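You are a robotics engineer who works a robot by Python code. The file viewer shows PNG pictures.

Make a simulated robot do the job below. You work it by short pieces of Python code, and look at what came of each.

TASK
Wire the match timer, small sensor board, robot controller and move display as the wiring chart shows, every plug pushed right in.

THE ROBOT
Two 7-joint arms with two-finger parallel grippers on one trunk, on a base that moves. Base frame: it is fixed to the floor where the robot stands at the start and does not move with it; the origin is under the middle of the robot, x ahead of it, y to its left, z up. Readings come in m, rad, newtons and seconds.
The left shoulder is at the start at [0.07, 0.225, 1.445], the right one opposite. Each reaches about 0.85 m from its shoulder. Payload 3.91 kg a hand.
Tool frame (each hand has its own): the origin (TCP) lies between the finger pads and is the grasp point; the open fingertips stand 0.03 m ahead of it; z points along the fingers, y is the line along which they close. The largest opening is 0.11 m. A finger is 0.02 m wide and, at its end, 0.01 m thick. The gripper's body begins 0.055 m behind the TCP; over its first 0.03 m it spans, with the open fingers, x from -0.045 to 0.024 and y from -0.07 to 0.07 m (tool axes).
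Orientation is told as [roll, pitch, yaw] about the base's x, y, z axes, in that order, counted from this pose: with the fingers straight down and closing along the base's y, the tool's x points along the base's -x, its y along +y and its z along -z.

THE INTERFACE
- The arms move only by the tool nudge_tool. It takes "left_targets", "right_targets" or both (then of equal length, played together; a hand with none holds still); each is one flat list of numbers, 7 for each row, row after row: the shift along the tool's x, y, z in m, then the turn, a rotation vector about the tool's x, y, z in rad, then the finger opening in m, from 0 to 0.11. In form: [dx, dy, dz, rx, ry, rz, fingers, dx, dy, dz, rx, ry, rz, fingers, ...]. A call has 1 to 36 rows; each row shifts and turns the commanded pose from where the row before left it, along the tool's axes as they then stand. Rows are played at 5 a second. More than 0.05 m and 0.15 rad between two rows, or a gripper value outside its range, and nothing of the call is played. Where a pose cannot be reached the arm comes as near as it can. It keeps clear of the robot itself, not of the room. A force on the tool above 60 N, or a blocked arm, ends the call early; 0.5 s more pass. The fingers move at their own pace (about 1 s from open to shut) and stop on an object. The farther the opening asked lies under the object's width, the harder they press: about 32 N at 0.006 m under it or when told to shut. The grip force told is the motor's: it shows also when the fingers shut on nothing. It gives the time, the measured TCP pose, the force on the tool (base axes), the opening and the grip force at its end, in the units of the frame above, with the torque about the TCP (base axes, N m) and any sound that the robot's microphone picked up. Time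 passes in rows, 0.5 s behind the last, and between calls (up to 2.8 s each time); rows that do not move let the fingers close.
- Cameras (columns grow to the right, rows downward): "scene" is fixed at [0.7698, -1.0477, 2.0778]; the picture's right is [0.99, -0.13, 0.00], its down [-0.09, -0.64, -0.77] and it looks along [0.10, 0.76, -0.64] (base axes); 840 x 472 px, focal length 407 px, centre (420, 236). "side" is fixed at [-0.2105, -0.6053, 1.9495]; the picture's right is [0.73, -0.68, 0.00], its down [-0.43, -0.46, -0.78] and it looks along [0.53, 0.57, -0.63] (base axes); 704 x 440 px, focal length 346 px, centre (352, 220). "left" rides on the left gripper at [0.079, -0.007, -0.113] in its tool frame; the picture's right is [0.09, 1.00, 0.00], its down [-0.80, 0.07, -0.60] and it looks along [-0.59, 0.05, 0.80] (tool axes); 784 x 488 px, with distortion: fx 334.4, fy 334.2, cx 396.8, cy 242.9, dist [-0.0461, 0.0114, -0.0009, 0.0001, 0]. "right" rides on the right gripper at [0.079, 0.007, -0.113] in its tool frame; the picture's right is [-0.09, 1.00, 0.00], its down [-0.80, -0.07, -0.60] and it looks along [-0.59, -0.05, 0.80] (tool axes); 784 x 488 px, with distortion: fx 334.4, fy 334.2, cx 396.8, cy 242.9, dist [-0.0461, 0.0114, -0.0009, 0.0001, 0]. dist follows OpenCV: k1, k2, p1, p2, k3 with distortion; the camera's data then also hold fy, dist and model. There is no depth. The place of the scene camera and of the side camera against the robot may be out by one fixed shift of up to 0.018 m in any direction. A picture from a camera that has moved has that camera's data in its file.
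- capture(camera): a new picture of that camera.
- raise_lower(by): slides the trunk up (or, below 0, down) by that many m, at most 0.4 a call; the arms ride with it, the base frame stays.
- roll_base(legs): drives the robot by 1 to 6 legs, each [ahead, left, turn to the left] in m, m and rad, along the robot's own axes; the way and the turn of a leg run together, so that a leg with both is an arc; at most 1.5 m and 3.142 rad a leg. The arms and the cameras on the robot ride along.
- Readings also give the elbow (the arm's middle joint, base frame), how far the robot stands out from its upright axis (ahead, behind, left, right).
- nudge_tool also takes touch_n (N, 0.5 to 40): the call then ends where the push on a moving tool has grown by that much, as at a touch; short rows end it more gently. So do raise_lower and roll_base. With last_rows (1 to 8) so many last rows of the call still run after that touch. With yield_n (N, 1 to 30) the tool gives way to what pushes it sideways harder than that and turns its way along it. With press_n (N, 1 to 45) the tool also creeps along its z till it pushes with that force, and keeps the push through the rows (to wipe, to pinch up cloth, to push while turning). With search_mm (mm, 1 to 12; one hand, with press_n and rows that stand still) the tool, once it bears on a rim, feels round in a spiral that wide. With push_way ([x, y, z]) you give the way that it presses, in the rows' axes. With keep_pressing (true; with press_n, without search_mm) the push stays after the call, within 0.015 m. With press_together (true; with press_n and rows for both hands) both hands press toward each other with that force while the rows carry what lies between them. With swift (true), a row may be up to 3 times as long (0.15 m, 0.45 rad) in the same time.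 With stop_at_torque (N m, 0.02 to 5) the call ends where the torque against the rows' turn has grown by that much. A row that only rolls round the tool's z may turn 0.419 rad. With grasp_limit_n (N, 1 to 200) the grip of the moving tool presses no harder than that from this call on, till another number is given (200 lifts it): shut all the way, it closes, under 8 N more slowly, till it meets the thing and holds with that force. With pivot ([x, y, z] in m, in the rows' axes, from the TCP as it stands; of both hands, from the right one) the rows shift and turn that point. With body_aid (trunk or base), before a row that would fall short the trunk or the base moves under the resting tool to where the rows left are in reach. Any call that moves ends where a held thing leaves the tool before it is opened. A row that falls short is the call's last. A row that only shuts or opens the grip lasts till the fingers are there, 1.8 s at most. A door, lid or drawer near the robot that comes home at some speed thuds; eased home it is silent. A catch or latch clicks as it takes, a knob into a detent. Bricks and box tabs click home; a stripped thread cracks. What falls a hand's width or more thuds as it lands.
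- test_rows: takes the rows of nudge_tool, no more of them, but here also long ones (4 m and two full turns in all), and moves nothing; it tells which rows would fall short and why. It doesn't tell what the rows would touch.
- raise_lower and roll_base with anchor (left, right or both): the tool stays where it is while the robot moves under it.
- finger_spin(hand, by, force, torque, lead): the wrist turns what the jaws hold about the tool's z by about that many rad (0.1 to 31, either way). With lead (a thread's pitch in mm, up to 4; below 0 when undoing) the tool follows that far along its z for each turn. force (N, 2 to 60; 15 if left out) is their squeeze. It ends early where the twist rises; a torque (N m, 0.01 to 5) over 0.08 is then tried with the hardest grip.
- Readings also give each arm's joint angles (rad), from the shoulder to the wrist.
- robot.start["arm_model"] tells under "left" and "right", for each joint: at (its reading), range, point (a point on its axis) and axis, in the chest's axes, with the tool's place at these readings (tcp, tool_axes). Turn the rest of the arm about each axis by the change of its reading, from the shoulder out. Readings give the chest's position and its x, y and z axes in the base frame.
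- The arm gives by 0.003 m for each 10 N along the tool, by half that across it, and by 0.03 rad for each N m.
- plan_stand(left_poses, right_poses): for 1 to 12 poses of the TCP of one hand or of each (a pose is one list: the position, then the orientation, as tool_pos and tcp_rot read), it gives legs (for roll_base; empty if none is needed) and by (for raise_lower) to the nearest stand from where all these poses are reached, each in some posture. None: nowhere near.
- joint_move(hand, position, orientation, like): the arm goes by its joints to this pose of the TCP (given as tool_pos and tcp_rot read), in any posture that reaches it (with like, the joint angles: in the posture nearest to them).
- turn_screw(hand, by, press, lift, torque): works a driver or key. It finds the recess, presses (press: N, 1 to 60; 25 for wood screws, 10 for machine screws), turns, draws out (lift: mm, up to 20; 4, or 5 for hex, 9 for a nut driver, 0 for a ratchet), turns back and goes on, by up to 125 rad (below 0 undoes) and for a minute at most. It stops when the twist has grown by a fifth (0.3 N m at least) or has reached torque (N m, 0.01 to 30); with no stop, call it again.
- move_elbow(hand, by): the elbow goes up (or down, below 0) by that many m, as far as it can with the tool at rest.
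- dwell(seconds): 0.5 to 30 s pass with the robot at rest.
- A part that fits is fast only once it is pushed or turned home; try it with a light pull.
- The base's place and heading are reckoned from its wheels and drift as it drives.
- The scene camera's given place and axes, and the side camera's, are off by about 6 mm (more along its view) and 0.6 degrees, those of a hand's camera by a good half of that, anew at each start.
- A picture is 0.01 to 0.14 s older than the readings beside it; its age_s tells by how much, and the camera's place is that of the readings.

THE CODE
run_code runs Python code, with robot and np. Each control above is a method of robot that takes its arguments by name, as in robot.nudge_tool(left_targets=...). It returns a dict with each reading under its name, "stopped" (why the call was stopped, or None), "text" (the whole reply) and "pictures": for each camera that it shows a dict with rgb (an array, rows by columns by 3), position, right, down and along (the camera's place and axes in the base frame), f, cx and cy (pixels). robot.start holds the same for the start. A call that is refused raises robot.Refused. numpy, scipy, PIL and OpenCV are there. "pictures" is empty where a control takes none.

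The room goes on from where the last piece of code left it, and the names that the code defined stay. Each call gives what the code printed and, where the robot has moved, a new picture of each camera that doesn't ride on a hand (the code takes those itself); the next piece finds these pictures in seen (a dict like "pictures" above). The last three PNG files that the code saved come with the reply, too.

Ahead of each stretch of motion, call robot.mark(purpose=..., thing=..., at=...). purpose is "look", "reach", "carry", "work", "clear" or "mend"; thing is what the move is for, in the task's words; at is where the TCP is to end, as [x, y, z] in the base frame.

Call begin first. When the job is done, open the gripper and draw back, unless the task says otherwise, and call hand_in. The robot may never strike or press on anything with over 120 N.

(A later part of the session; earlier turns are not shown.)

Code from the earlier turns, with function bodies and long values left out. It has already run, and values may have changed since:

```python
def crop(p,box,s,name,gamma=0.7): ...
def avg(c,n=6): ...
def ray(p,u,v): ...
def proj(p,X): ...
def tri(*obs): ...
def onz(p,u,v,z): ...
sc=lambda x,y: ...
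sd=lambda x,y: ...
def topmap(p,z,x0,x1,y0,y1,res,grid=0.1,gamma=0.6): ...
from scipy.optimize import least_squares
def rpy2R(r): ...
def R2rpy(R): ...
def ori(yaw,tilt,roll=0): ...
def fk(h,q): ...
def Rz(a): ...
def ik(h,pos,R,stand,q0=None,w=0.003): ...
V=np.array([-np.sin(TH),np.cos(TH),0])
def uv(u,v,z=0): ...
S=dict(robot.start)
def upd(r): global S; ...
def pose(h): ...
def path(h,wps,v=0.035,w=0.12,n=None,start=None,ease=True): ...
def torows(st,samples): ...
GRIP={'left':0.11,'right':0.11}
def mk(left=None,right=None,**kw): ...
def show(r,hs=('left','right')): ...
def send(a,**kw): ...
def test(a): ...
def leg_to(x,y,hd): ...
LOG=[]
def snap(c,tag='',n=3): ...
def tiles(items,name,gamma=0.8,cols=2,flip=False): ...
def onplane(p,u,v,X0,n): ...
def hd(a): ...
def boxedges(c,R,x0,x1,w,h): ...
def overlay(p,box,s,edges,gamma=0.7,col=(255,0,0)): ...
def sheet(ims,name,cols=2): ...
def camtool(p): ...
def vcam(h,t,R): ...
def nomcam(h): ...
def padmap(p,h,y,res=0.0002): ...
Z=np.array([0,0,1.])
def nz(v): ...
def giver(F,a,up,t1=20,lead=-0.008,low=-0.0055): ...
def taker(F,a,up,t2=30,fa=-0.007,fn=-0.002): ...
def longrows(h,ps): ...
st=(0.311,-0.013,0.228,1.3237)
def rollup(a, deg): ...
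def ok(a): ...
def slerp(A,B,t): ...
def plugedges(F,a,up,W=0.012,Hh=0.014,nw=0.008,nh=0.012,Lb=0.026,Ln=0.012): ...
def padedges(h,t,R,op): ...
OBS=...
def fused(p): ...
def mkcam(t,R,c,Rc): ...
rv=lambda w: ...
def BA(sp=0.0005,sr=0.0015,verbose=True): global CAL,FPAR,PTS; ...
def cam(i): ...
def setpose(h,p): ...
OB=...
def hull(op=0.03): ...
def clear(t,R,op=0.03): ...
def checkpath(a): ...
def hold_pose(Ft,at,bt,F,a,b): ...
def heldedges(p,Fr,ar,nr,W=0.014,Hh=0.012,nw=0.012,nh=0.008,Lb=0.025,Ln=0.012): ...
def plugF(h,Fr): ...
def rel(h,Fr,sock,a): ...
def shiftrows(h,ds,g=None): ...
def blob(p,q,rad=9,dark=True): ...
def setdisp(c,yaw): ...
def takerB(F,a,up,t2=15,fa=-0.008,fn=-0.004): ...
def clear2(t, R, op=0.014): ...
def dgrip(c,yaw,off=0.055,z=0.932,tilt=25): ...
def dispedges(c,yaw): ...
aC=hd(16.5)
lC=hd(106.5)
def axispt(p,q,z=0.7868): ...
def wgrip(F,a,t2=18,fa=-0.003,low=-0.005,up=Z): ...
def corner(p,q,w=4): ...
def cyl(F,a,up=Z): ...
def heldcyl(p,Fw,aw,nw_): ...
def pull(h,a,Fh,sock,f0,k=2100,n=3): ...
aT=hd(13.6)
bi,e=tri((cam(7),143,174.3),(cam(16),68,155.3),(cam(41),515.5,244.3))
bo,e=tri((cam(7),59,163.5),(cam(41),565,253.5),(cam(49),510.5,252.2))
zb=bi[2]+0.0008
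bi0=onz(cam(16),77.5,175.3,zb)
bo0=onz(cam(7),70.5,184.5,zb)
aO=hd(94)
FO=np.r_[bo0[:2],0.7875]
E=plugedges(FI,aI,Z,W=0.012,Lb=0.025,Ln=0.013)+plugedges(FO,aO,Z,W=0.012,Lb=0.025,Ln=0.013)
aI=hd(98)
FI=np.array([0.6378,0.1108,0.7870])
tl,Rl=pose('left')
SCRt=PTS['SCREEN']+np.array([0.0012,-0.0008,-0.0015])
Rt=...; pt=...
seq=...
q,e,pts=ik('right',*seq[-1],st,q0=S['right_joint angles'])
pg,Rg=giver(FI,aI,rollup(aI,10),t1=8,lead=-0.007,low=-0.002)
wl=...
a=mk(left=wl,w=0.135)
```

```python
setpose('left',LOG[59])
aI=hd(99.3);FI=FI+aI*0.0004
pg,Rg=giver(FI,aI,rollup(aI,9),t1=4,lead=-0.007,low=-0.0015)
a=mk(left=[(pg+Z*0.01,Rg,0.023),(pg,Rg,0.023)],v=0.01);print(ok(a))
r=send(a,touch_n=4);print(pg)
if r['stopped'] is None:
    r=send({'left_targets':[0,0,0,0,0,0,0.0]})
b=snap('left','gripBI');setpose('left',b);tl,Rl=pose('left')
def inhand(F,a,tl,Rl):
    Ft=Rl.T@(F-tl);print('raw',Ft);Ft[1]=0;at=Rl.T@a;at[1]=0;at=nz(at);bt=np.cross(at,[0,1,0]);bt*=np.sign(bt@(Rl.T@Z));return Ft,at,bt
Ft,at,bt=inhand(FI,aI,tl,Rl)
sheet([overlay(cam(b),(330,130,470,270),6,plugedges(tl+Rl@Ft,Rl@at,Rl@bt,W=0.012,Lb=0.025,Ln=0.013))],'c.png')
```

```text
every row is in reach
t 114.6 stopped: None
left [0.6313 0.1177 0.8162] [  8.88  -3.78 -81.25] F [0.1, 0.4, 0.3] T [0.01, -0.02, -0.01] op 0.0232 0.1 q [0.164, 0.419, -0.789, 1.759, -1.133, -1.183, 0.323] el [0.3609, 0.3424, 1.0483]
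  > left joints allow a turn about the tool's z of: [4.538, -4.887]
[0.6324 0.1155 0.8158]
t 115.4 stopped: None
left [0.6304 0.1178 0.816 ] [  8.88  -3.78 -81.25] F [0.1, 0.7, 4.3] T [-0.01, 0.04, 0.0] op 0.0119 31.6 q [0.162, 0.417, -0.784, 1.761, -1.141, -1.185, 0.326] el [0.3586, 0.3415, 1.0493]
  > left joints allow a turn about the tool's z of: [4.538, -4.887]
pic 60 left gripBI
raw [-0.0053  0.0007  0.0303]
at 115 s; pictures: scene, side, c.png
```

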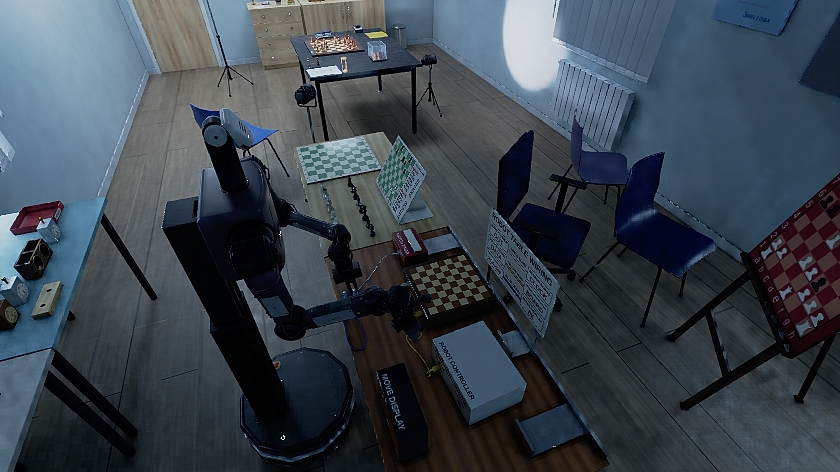

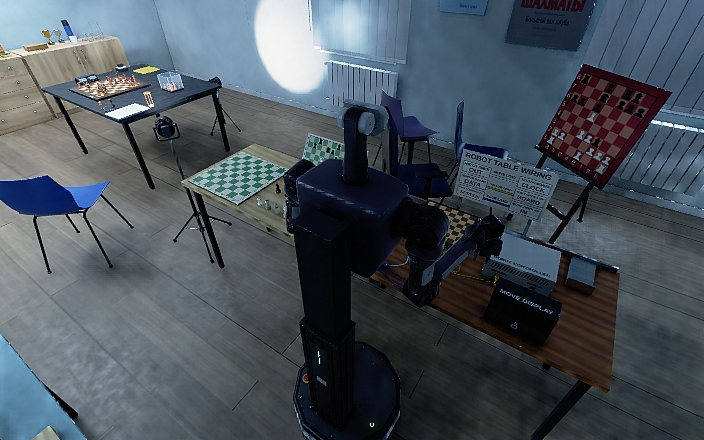

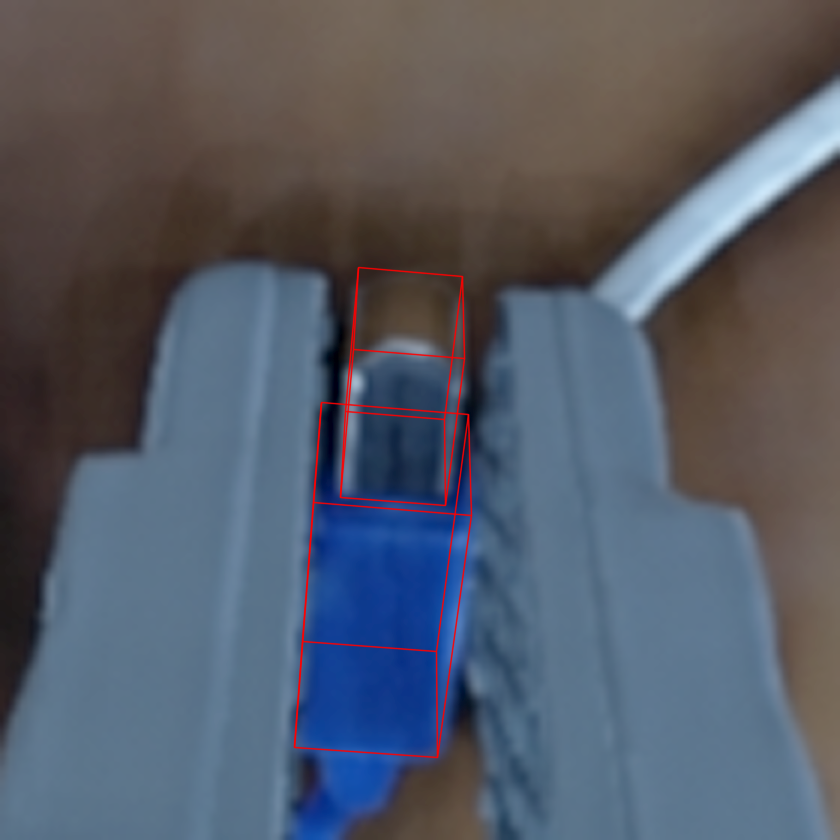

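```python
setpose('right',LOG[58]);tr,Rr_=pose('right')
H=np.array([0.78,-0.07,0.905]);aH=hd(38)
ph,Rh=hold_pose(Ft,at,bt,H,aH,hd(128));pt,Rt=takerB(H,aH,Z,t2=12)
wl=[(tl+[0.004,-0.004,0.04],slerp(Rl,Rh,0.08),0),(tl+(ph-tl)*0.5+[0,0,0.04],slerp(Rl,Rh,0.5),0),(ph,Rh,0)]
prt=pt-0.045*Rt[:,2]
wr=[(prt,Rt,0.034)]
a=mk(left=wl,right=wr,w=0.13);checkpath(a)
robot.mark(purpose='carry',thing='blue lead',at=list(map(float,ph)))
if ok(a).startswith('every'):
    r=send(a)
    b=snap('left','passBI');c=snap('right','passBI')
    setpose('left',b);setpose('right',c);tl,Rl=pose('left')
    F=tl+Rl@Ft;a_=Rl@at;b_=Rl@bt;n_=np.cross(a_,b_)
    E=plugedges(F,a_,b_,W=0.012,Lb=0.025,Ln=0.013)
    crop(b,(0,0,784,488),1.3,'a.png',0.8);crop(c,(0,0,784,488),1.3,'b.png',0.8)
    q=proj(cam(c),F)[0].astype(int)
    sheet([overlay(cam(b),(330,130,470,270),5,E),overlay(cam(c),(q[0]-70,q[1]-60,q[0]+70,q[1]+80),5,E)],'c.png')
```

```text
left {'table': (0.018, 1), 'timer': (0.119, 16), 'board': (0.08, 16), 'ctrl': (0.206, 16), 'disp': (0.268, 16)}
right {'table': (0.14, 1), 'timer': (0.298, 16), 'board': (0.135, 3), 'ctrl': (0.061, 1), 'disp': (0.061, 1)}
16 rows: every row is in reach
t 119.1 stopped: None
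left [ 0.7659 -0.0406  0.9064] [  90.13   -0.11 -146.1 ] F [-0.6, -0.1, 0.7] T [-0.02, 0.02, -0.03] op 0.0118 32.1 q [0.459, 0.391, -1.365, 1.344, 0.141, 0.436, -0.979] el [0.4277, 0.3424, 1.0701]
right [ 0.7521 -0.0906  0.971 ] [   0.11   11.75 -142.09] F [-0.4, -0.4, 0.3] T [-0.01, 0.0, 0.02] op 0.0337 0.1 q [-0.138, 0.03, -0.169, 2.157, 0.237, -1.822, 2.653] el [0.4049, -0.2271, 1.0233]
  > left joints allow a turn about the tool's z of: [2.793, -4.712]
  > right joints allow a turn about the tool's z of: [0.698, -1.396]
pic 61 left passBI
pic 62 right passBI
at 119 s; pictures: scene, side, a.png, b.png, c.png
```

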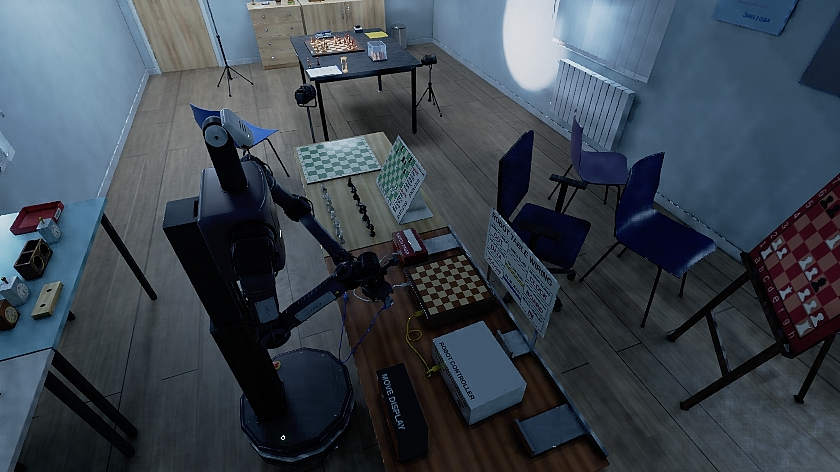

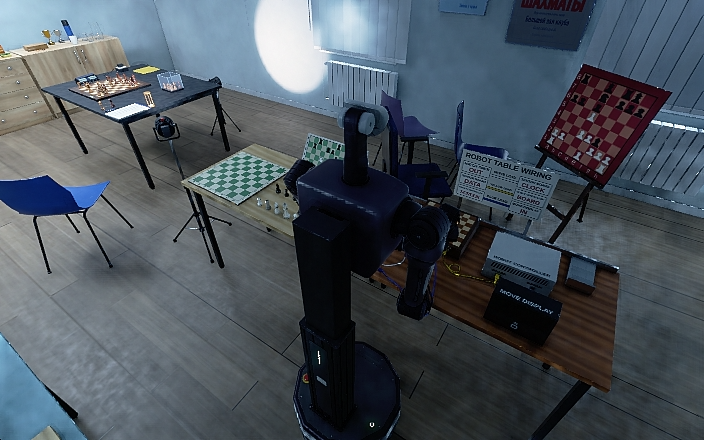

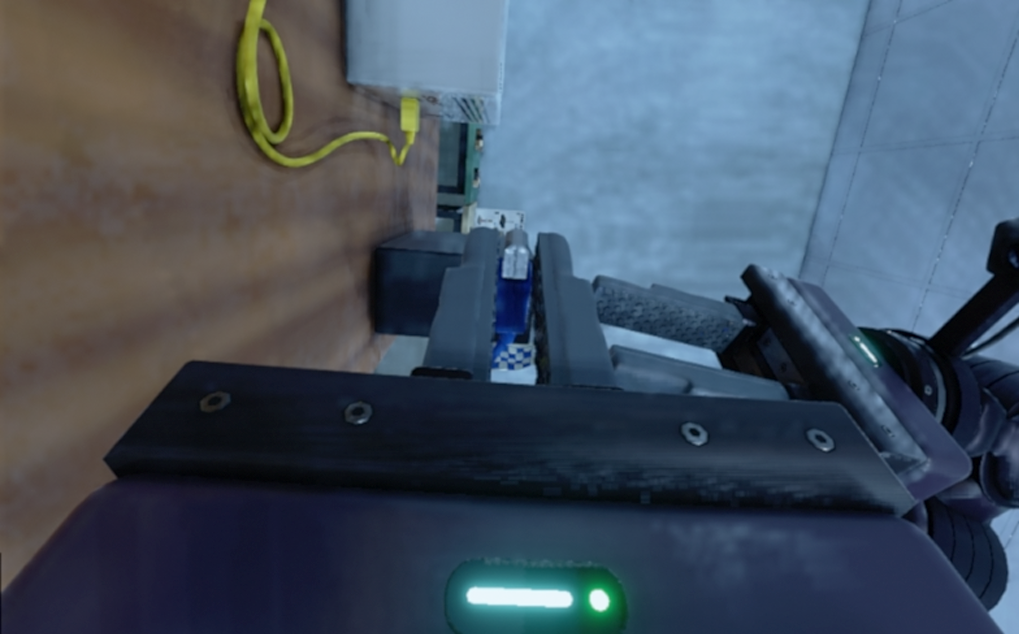

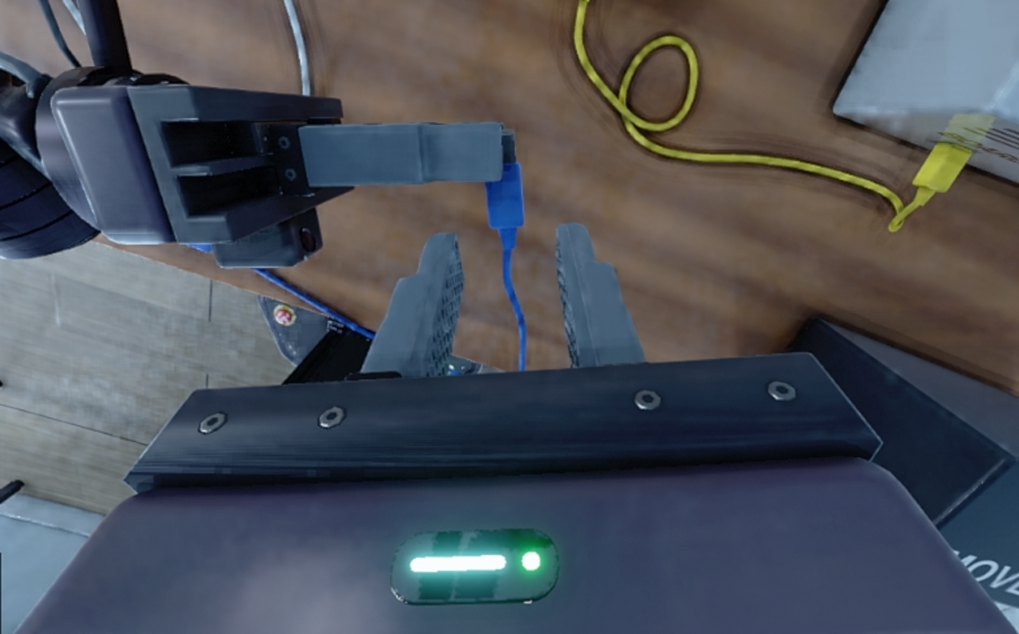

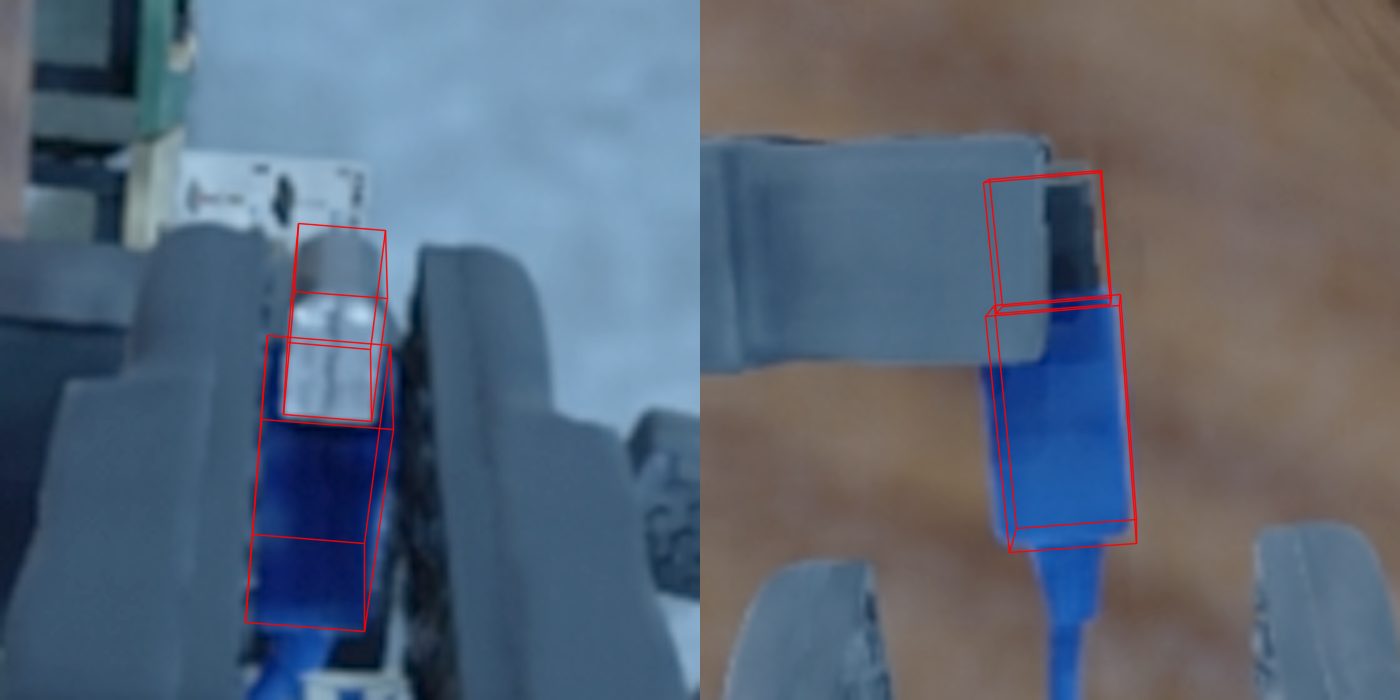

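```python
F=F+b_*0.0009+a_*0.0005
pt,Rt=takerB(F,a_,n_,t2=12,fa=-0.008)
robot.mark(purpose='reach',thing='blue lead',at=list(map(float,pt)))
a=mk(right=[(pt,Rt,0.030)],v=0.012);print(ok(a))
r=send(a)
c=snap('right','takeBI')
E=plugedges(F,a_,b_,W=0.012,Lb=0.025,Ln=0.013)
sheet([overlay(cam(c),(330,110,460,250),6,E)],'c.png')
tr,Rr_=fused(c);print(pt,tr,Rr_.T@(F-tr))
```

```text
every row is in reach
t 120.5 stopped: None
right [ 0.7585 -0.0828  0.9304] [   0.17   11.75 -141.98] F [0.3, -1.0, 0.3] T [0.0, 0.0, 0.01] op 0.031 0.0 q [-0.161, 0.009, -0.175, 2.058, 0.25, -1.7, 2.632] el [0.4004, -0.2228, 1.0247]
  > right joints allow a turn about the tool's z of: [1.047, -1.571]
pic 63 right takeBI
[ 0.7595 -0.0832  0.9302] [ 0.7579 -0.0826  0.9312] [0.0193 0.0015 0.0289]
at 121 s; pictures: scene, side, c.png
```

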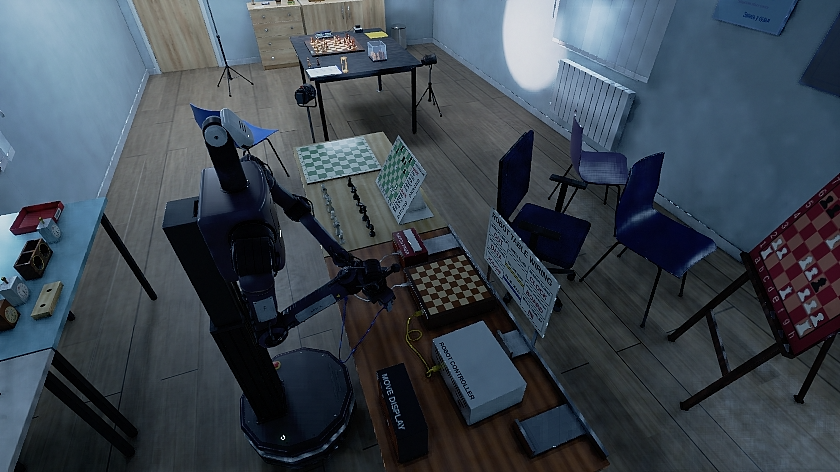

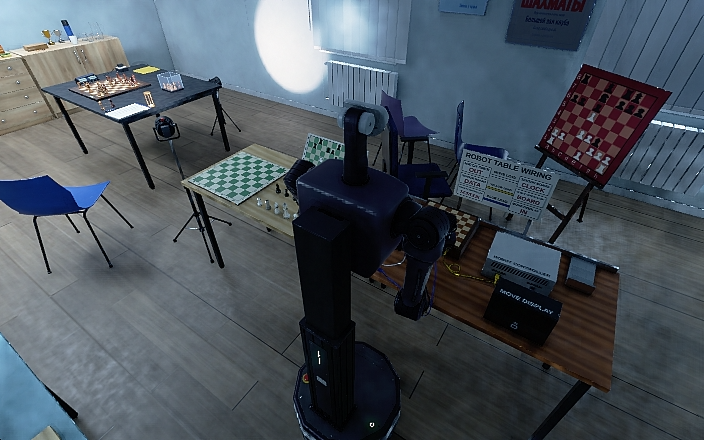

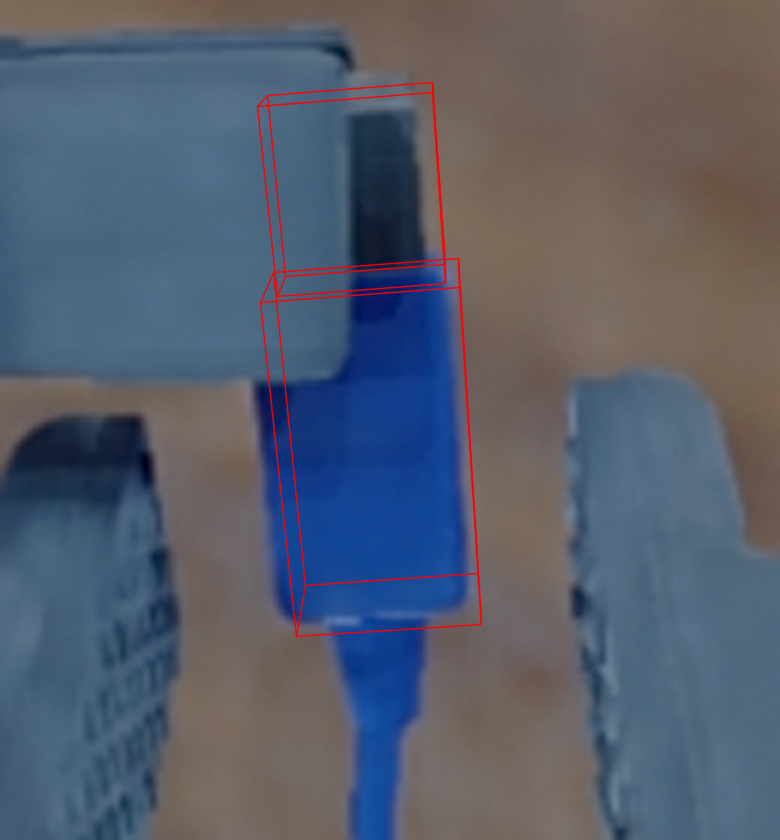

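```python
robot.mark(purpose='carry',thing='blue lead',at=list(map(float,pt)))
r=send({'right_targets':[0,0,0,0,0,0,0.0]})
c0=snap('right','bothBI')
r=send({'left_targets':[0,0,0,0,0,0,0.028]})
c=snap('right','heldBI');b=snap('left','heldBI')
tr=(fused(c)[0]+fused(c0)[0]+fused(LOG[63])[0])/3;Rr_=fused(c)[1]
Fr=Rr_.T@(F+a_*0.0007-tr);ar=Rr_.T@a_;nr=Rr_.T@n_;print(Fr,ar,nr)
Fr[1]=0;ar[1]=0;ar=nz(ar);nr[1]=0;nr=nz(nr-ar*(nr@ar))
E=heldedges(c,Fr,ar,nr,Ln=0.013)
sheet([overlay(cam(c),(330,110,460,250),5,E),overlay(cam(b),(330,140,460,280),5,E)],'c.png')
ps=avg('scene',4);tiles([(ps,(325,270,435,400),8)],'b.png',0.55)
tiles([(LOG[24],(680,80,784,240),5),(LOG[25],(660,140,784,260),5)],'a.png',0.8)
```

```text
t 121.5 stopped: None
right [ 0.7586 -0.0831  0.9307] [  -0.11   12.09 -142.21] F [0.4, -0.7, 0.8] T [0.03, -0.01, -0.01] op 0.0138 31.9 q [-0.164, -0.002, -0.164, 2.059, 0.25, -1.698, 2.62] el [0.397, -0.2197, 1.0215]
  > right joints allow a turn about the tool's z of: [1.047, -1.571]
pic 64 right bothBI
t 122.3 stopped: None
left [ 0.7658 -0.041   0.9067] [  90.13   -0.23 -146.05] F [-0.4, 0.3, -0.9] T [-0.03, 0.0, -0.02] op 0.0278 0.1 q [0.457, 0.391, -1.365, 1.347, 0.141, 0.433, -0.979] el [0.4305, 0.3452, 1.066]
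  > left joints allow a turn about the tool's z of: [2.793, -4.712]
pic 65 right heldBI
pic 66 left heldBI
[0.0197 0.0007 0.0292] [0.9772 0.0036 0.2125] [ 0.2125 -0.0046 -0.9772]
at 122 s; pictures: scene, side, c.png, b.png, a.png
```

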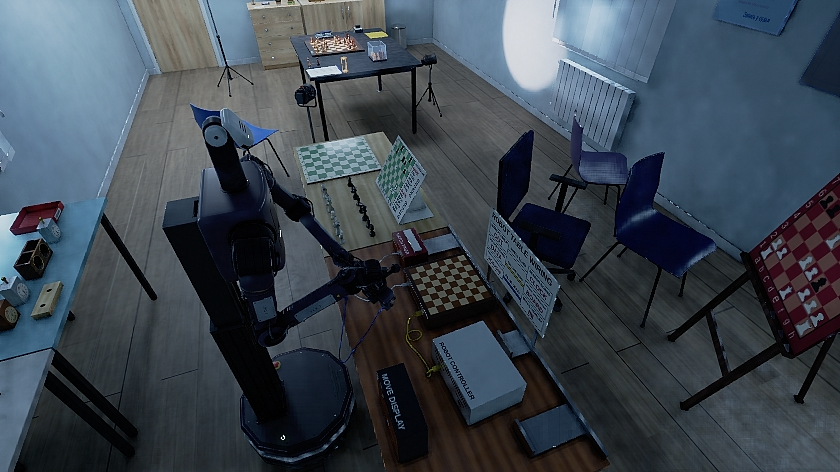

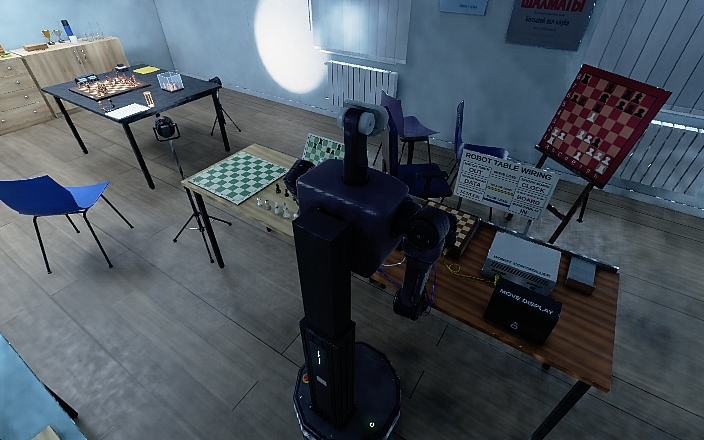

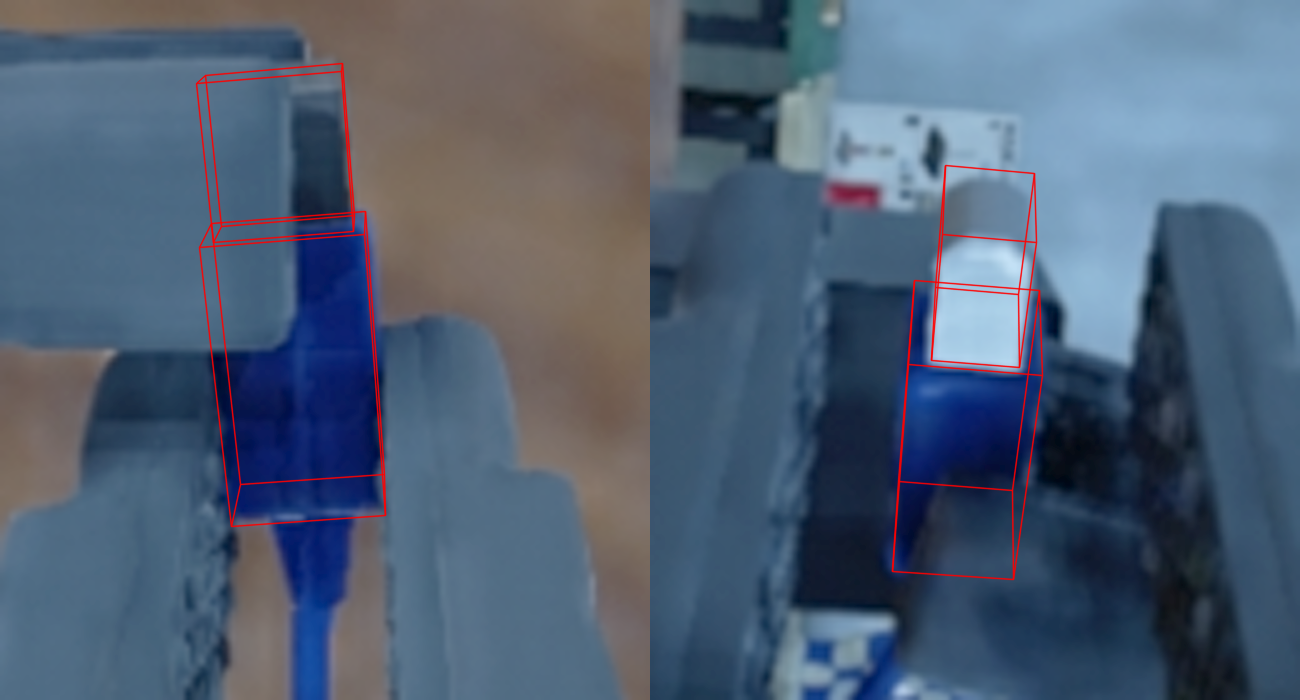

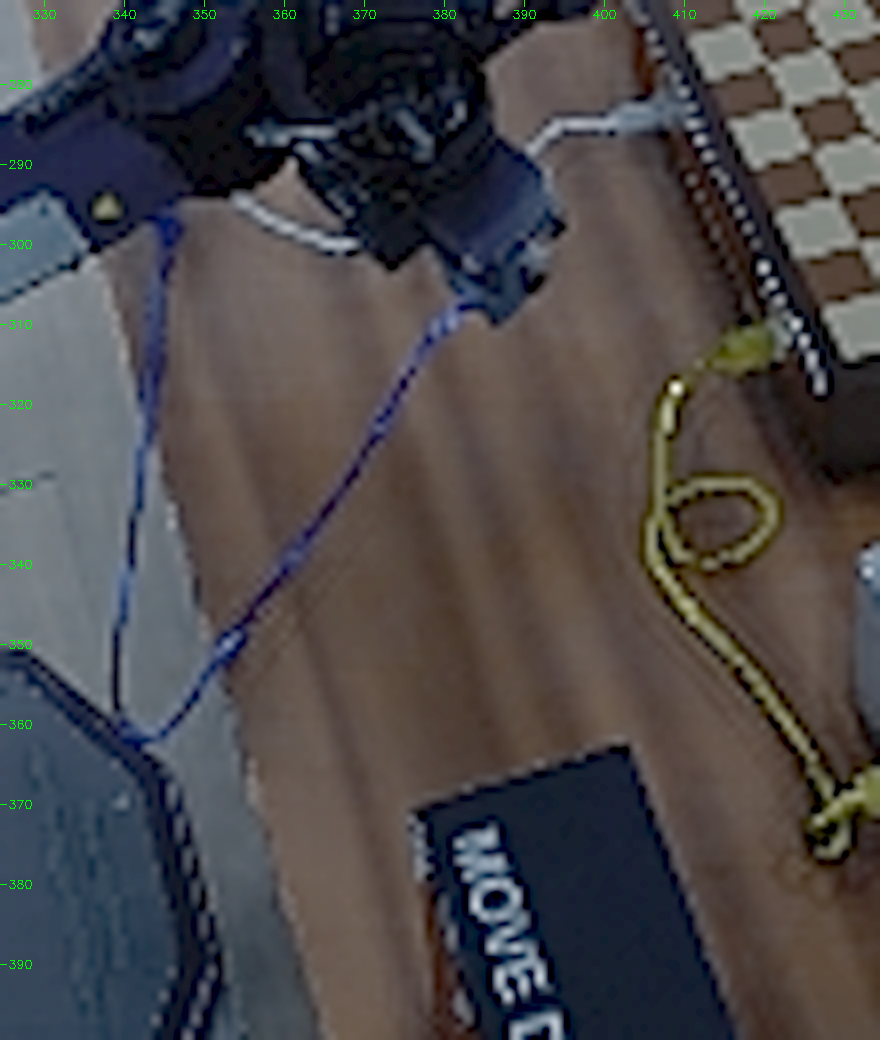

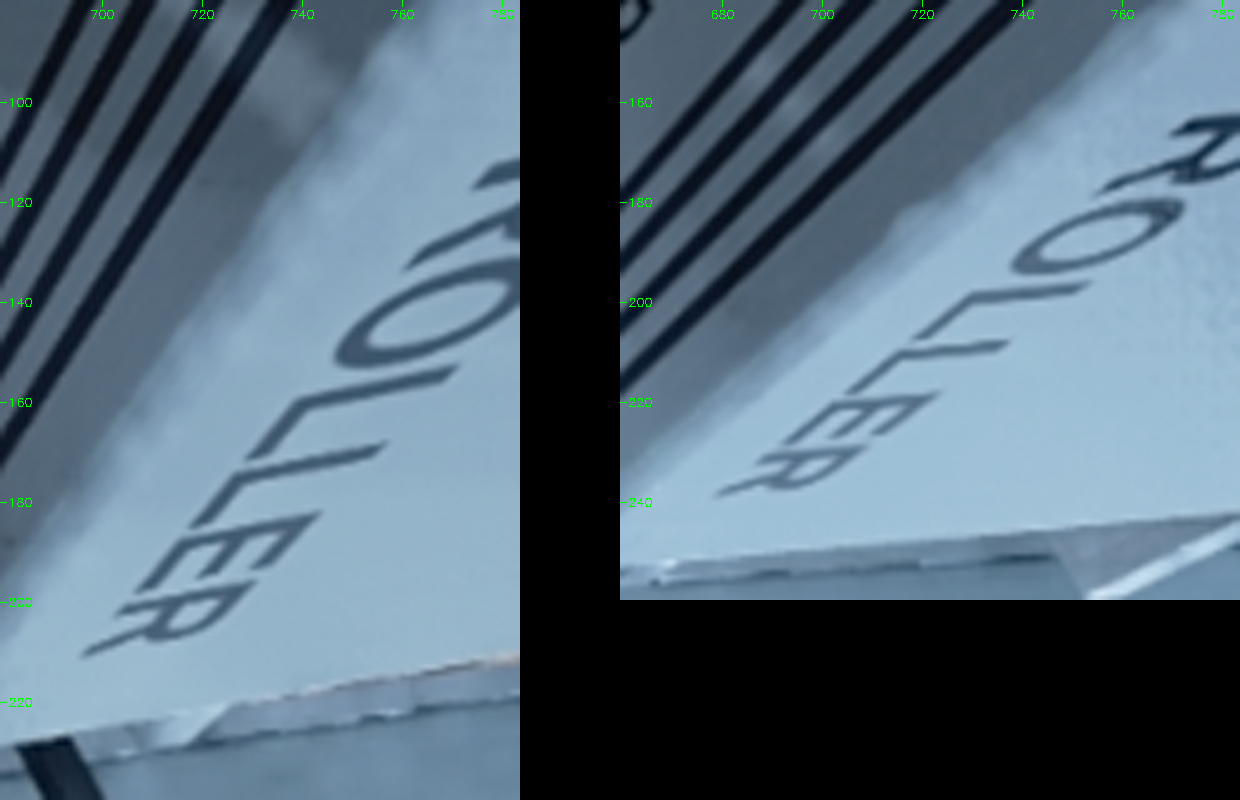

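```python
Fr=Fr-ar*0.0005-nr*0.0003
setpose('right',LOG[65]);setpose('left',LOG[66]);tl,Rl=pose('left');tr,Rr_=pose('right')
pi_,Ri=hold_pose(Fr,ar,nr,SCRt-aC*0.021,aC,Z)
back=tl-0.045*Rl[:,2]+0.008*a_
ph_,Rh_=giver(np.array([0.645,0.06,0.86]),hd(108),rollup(hd(108),9),t1=9)
wl=[(back,Rl,0.028),((back+ph_)/2+[0,0,0.015],slerp(Rl,Rh_,0.5),0.026),(ph_,Rh_,0.026)]
wr=[(tr+0.03*hd(-52),Rr_,0),(pi_-aC*0.012+lC*0.2+Z*0.065,slerp(Rr_,Ri,0.9),0),(pi_-aC*0.002+lC*0.085+Z*0.04,Ri,0),(pi_+lC*0.02+Z*0.008,Ri,0),(pi_,Ri,0)]
a=mk(left=wl,right=wr,v=0.03);checkpath(a)
p,R=pose('right');m=[]
for r_ in np.array(a['right_targets']).reshape(-1,7):
    p=p+R@r_[:3];R=R@rv(r_[3:6]);m.append(min(clear2(p,R).values()))
print(np.round(m,3))
robot.mark(purpose='carry',thing='blue lead to the robot controller SCREEN socket',at=list(map(float,pi_)))
if ok(a).startswith('every') and min(m)>0.012:
    r=send(a)
    c=snap('right','preSCREEN');b=snap('left','overBO')
    crop(b,(0,0,784,488),1.3,'a.png',0.7);crop(c,(0,0,784,488),1.5,'b.png',0.7)
    sheet([overlay(cam(c),(330,110,460,250),6,heldedges(c,Fr,ar,nr,Ln=0.013))],'c.png')
```

```text
left {'table': (0.051, 1), 'timer': (0.106, 2), 'board': (0.083, 1), 'ctrl': (0.22, 1), 'disp': (0.281, 1)}
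right {'table': (0.029, 19), 'timer': (0.291, 1), 'board': (0.106, 6), 'ctrl': (0.03, 19), 'disp': (0.019, 18)}
19 rows: every row is in reach
[0.162 0.147 0.13  0.111 0.091 0.071 0.052 0.035 0.025 0.025 0.026 0.026 0.026 0.026 0.026 0.024 0.024 0.023 0.023]
t 126.6 stopped: None
left [0.6394 0.063  0.882 ] [  9.28  -8.94 -73.51] F [-0.2, 0.7, 0.0] T [-0.01, 0.0, 0.03] op 0.0258 0.1 q [-0.124, 0.033, -0.445, 1.902, -1.126, -1.536, 0.077] el [0.3033, 0.2183, 1.0199]
right [ 0.9269 -0.4418  0.8425] [   0.11   12.49 -163.52] F [0.0, -0.6, 0.1] T [-0.01, -0.02, -0.03] op 0.0138 32.2 q [0.459, 0.209, 0.787, 1.052, 0.086, -1.374, 2.187] el [0.5809, -0.26, 1.0648]
  > left joints allow a turn about the tool's z of: [3.316, -4.887]
  > right joints allow a turn about the tool's z of: [2.967, -6.283]
pic 67 right preSCREEN
pic 68 left overBO
at 127 s; pictures: scene, side, a.png, b.png, c.png
```

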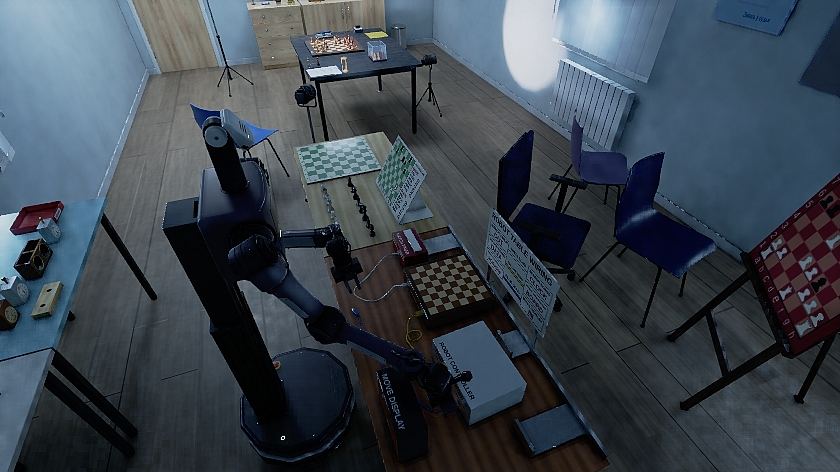

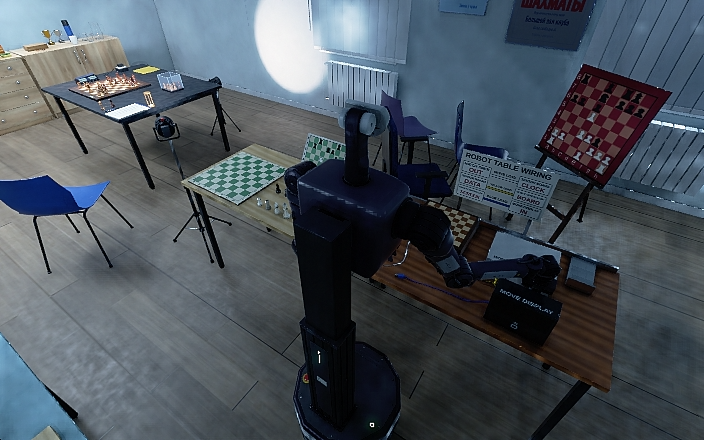

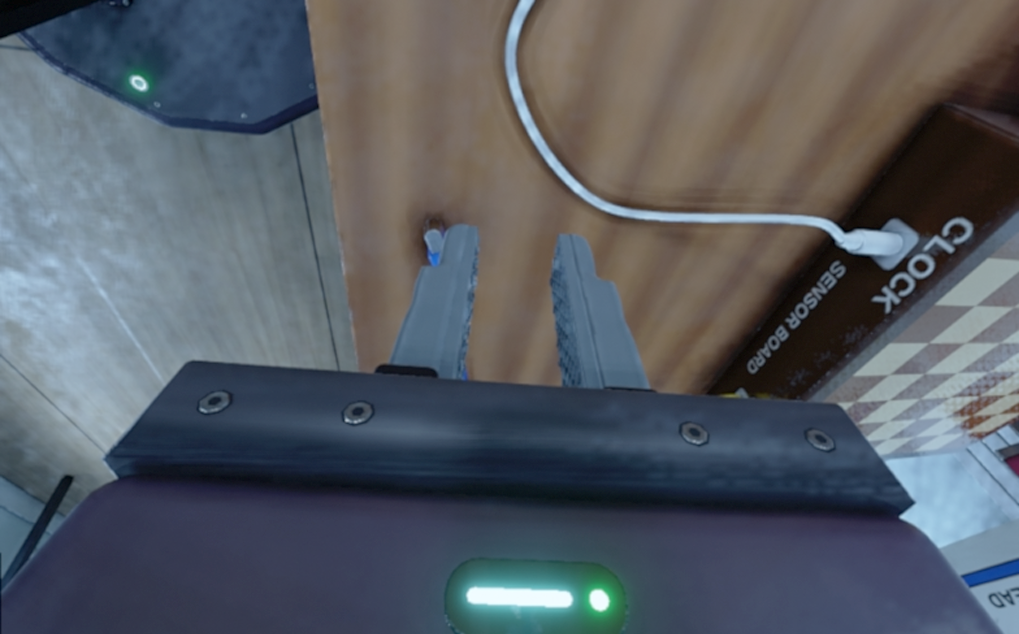

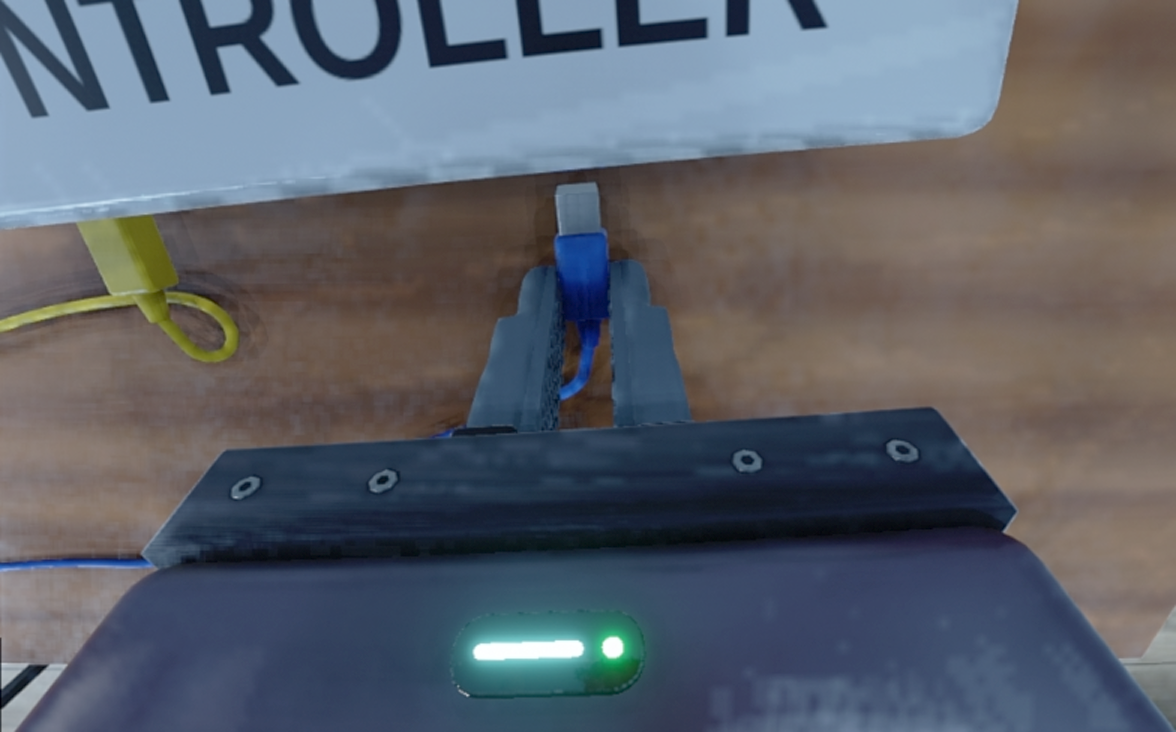

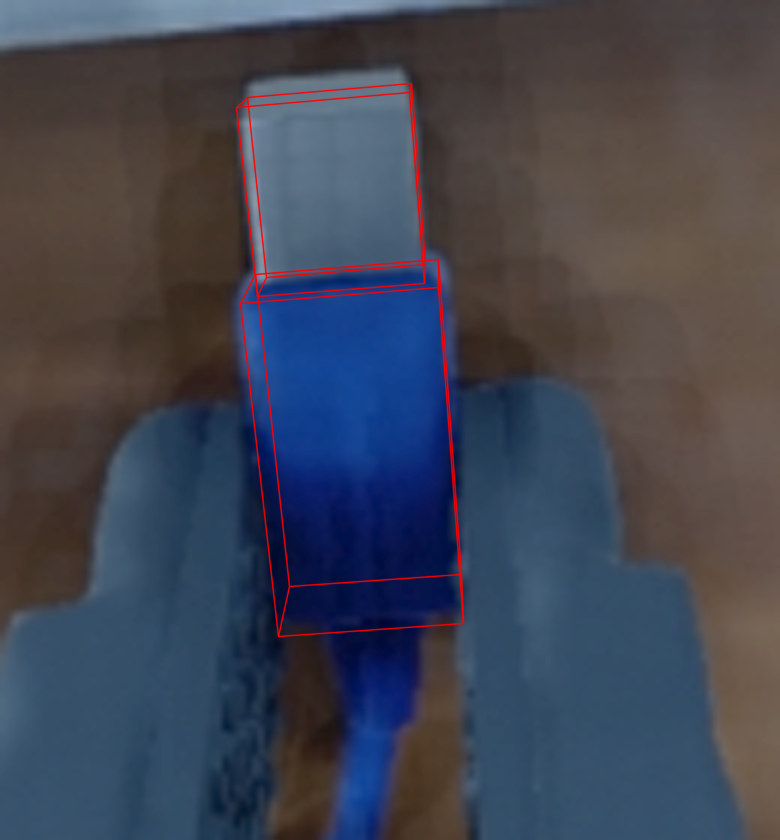

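```python
tiles([(LOG[67],(120,20,360,80),5),(LOG[67],(330,0,570,60),5)],'a.png',0.8,cols=1)
tiles([(LOG[24],(690,105,784,220),9)],'b.png',0.8)
tiles([(LOG[25],(672,155,784,245),9)],'c.png',0.8)
```

```text
at 127 s; pictures: a.png, b.png, c.png
```

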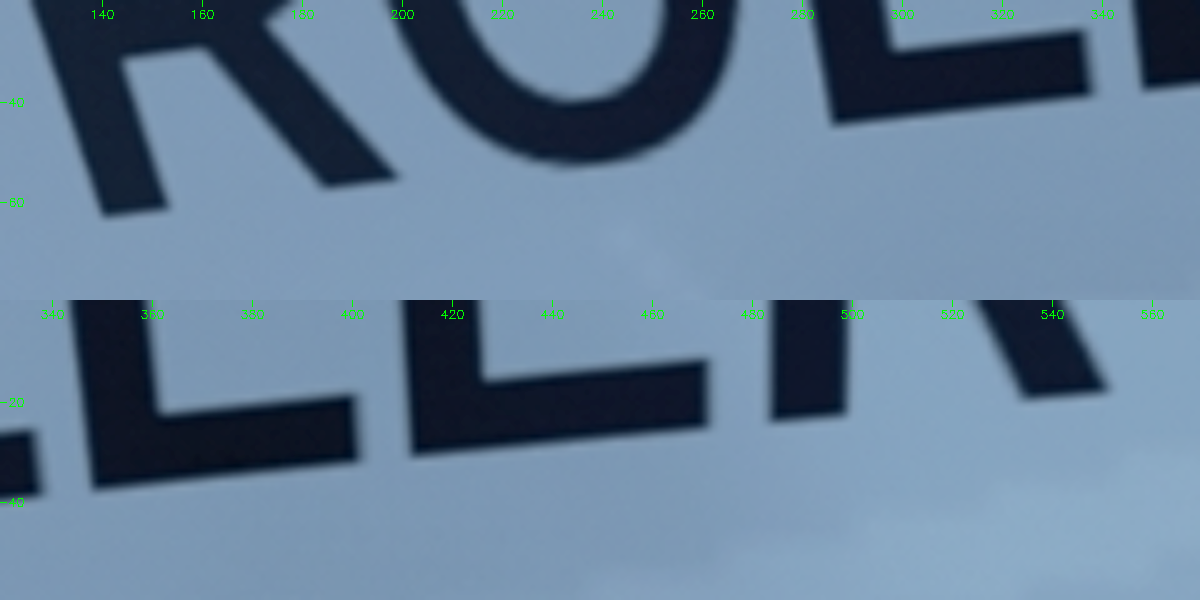

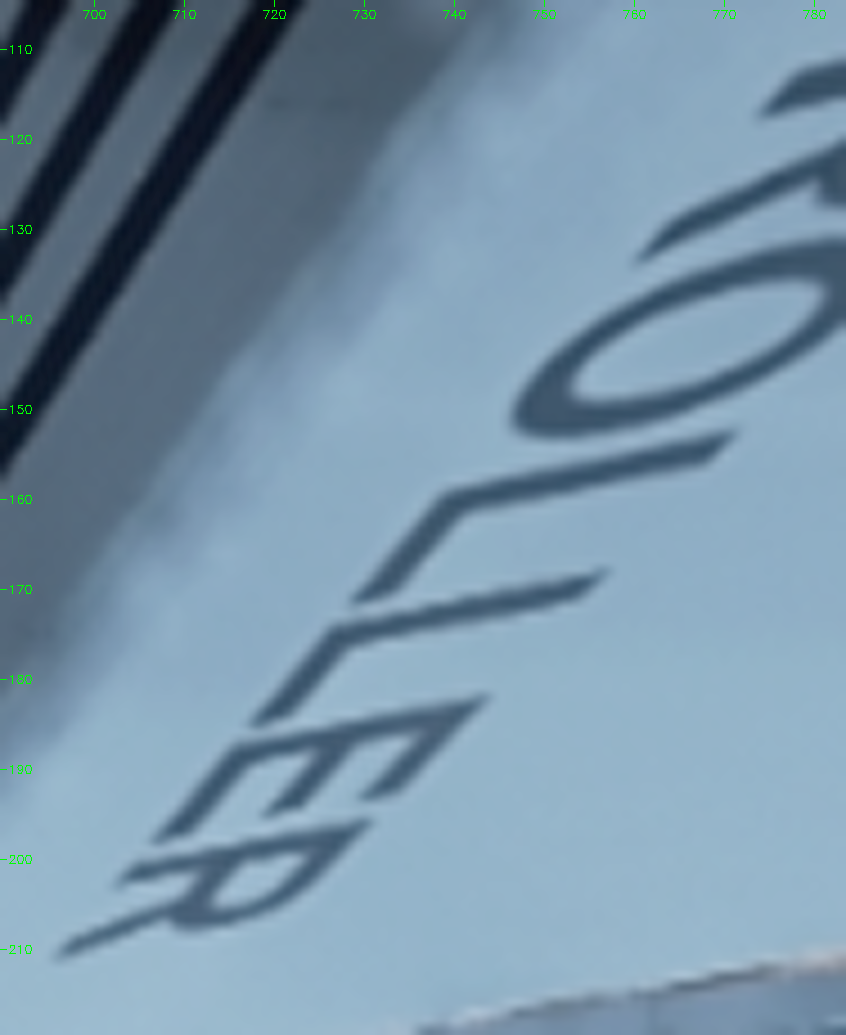

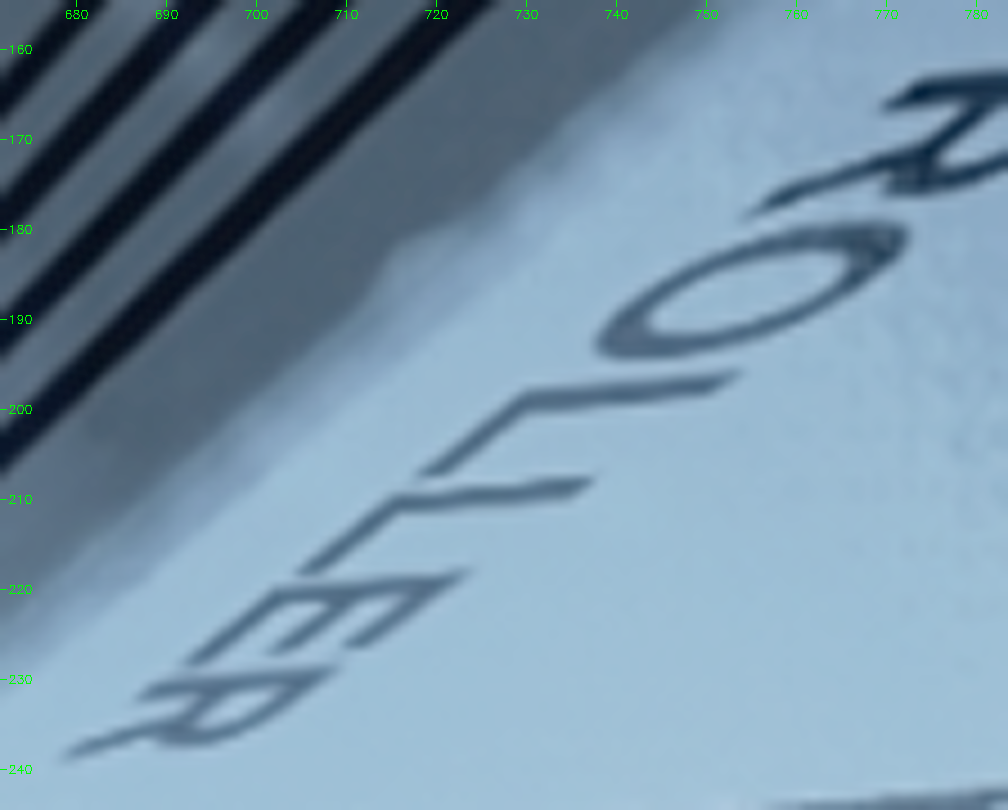

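```python
OBS['uR1']={24:(777.8,112.5),25:(773,163.5),67:(140,62.9)};OBS['uR2']={24:(773.2,117.9),25:(768.8,166.8),67:(153.4,61.3)}
OBS['uL1']={24:(738.6,159.1),25:(729.3,198.2),67:(285.9,44.6)};OBS['uL1b']={24:(728.2,171.9),25:(717.2,207.7),67:(338.1,38.6)}
OBS['uL2']={24:(726.3,174.2),25:(715,209.6),67:(348.1,37.5)};OBS['uL2b']={24:(717,185.4),25:(704,218.5),67:(401.3,31.8)}
OBS['uE']={24:(715.2,187.4),25:(702,220.1),67:(411.8,30.8)};OBS['uEb']={24:(706.3,198.3),25:(691.5,228.6),67:(471.1,24.8)}
BA(sp=0.0006,sr=0.002,verbose=False)
for n in('BOARD','SCREEN','tR1','tT2','uR1','uL1','uL2','uEb'): print(n,PTS[n],round(PTS[n]@aC,4),round(PTS[n]@lC,4))
print(LOG[67]['adj'][0],fused(LOG[67])[0],R2rpy(LOG[67]['adj'][1])*57.3)
setpose('right',LOG[67]);print('rel SCREEN',rel('right',Fr,PTS['SCREEN'],aC),pose('right')[1]@ar)
# seated BOARD plug against the lettering (pic 40)
c40=cam(40);FrB=np.array([0.0193,0,0.0284]);t40,R40=fused(LOG[40])
qs={'tR1':(130+180/3-.5,60+(753-420)/3-.5),'tB':(130+590/3-.5,60+(717-420)/3-.5),'tT2':(130+1109/3-.5,60+(677-420)/3-.5)}
def f(x):
    cc=mkcam(t40+x,R40,*CAL['right']);return np.concatenate([proj(cc,PTS[n])[0]-corner(LOG[40],q) for n,q in qs.items()])
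s=least_squares(f,np.zeros(3));print(s.x*1e3,s.fun)
d=t40+s.x+R40@FrB-PTS['BOARD'];print('seated BOARD plug vs fitted hole',d@aC*1e3,d@lC*1e3,d[2]*1e3)
```

```text
BOARD [ 0.9299 -0.2932  0.8168] 0.8083 -0.5452
SCREEN [ 0.9695 -0.4258  0.8179] 0.8086 -0.6837
tR1 [ 0.9322 -0.2517  0.8929] 0.8223 -0.5061
tT2 [ 0.9516 -0.3156  0.8929] 0.8228 -0.5729
uR1 [ 0.9718 -0.382   0.893 ] 0.8233 -0.6423
uL1 [ 0.9807 -0.4112  0.893 ] 0.8235 -0.6728
uL2 [ 0.9842 -0.4229  0.893 ] 0.8236 -0.6851
uEb [ 0.9911 -0.4454  0.8929] 0.8238 -0.7086
[ 0.9265 -0.4409  0.8421] [ 0.9268 -0.4406  0.8426] [   0.1022   12.543  -163.4993]
rel SCREEN [-20.3  -2.2  -0.4] [0.9589 0.2839 0.0048]
[-0.3203  0.3195  0.1293] [-0.0632 -0.1669  0.0748 -0.0798 -0.0185  0.237 ]
seated BOARD plug vs fitted hole 0.12218081083661861 0.19719534248662562 -0.5170994470061752
at 127 s; pictures: none, as the robot has not moved
```

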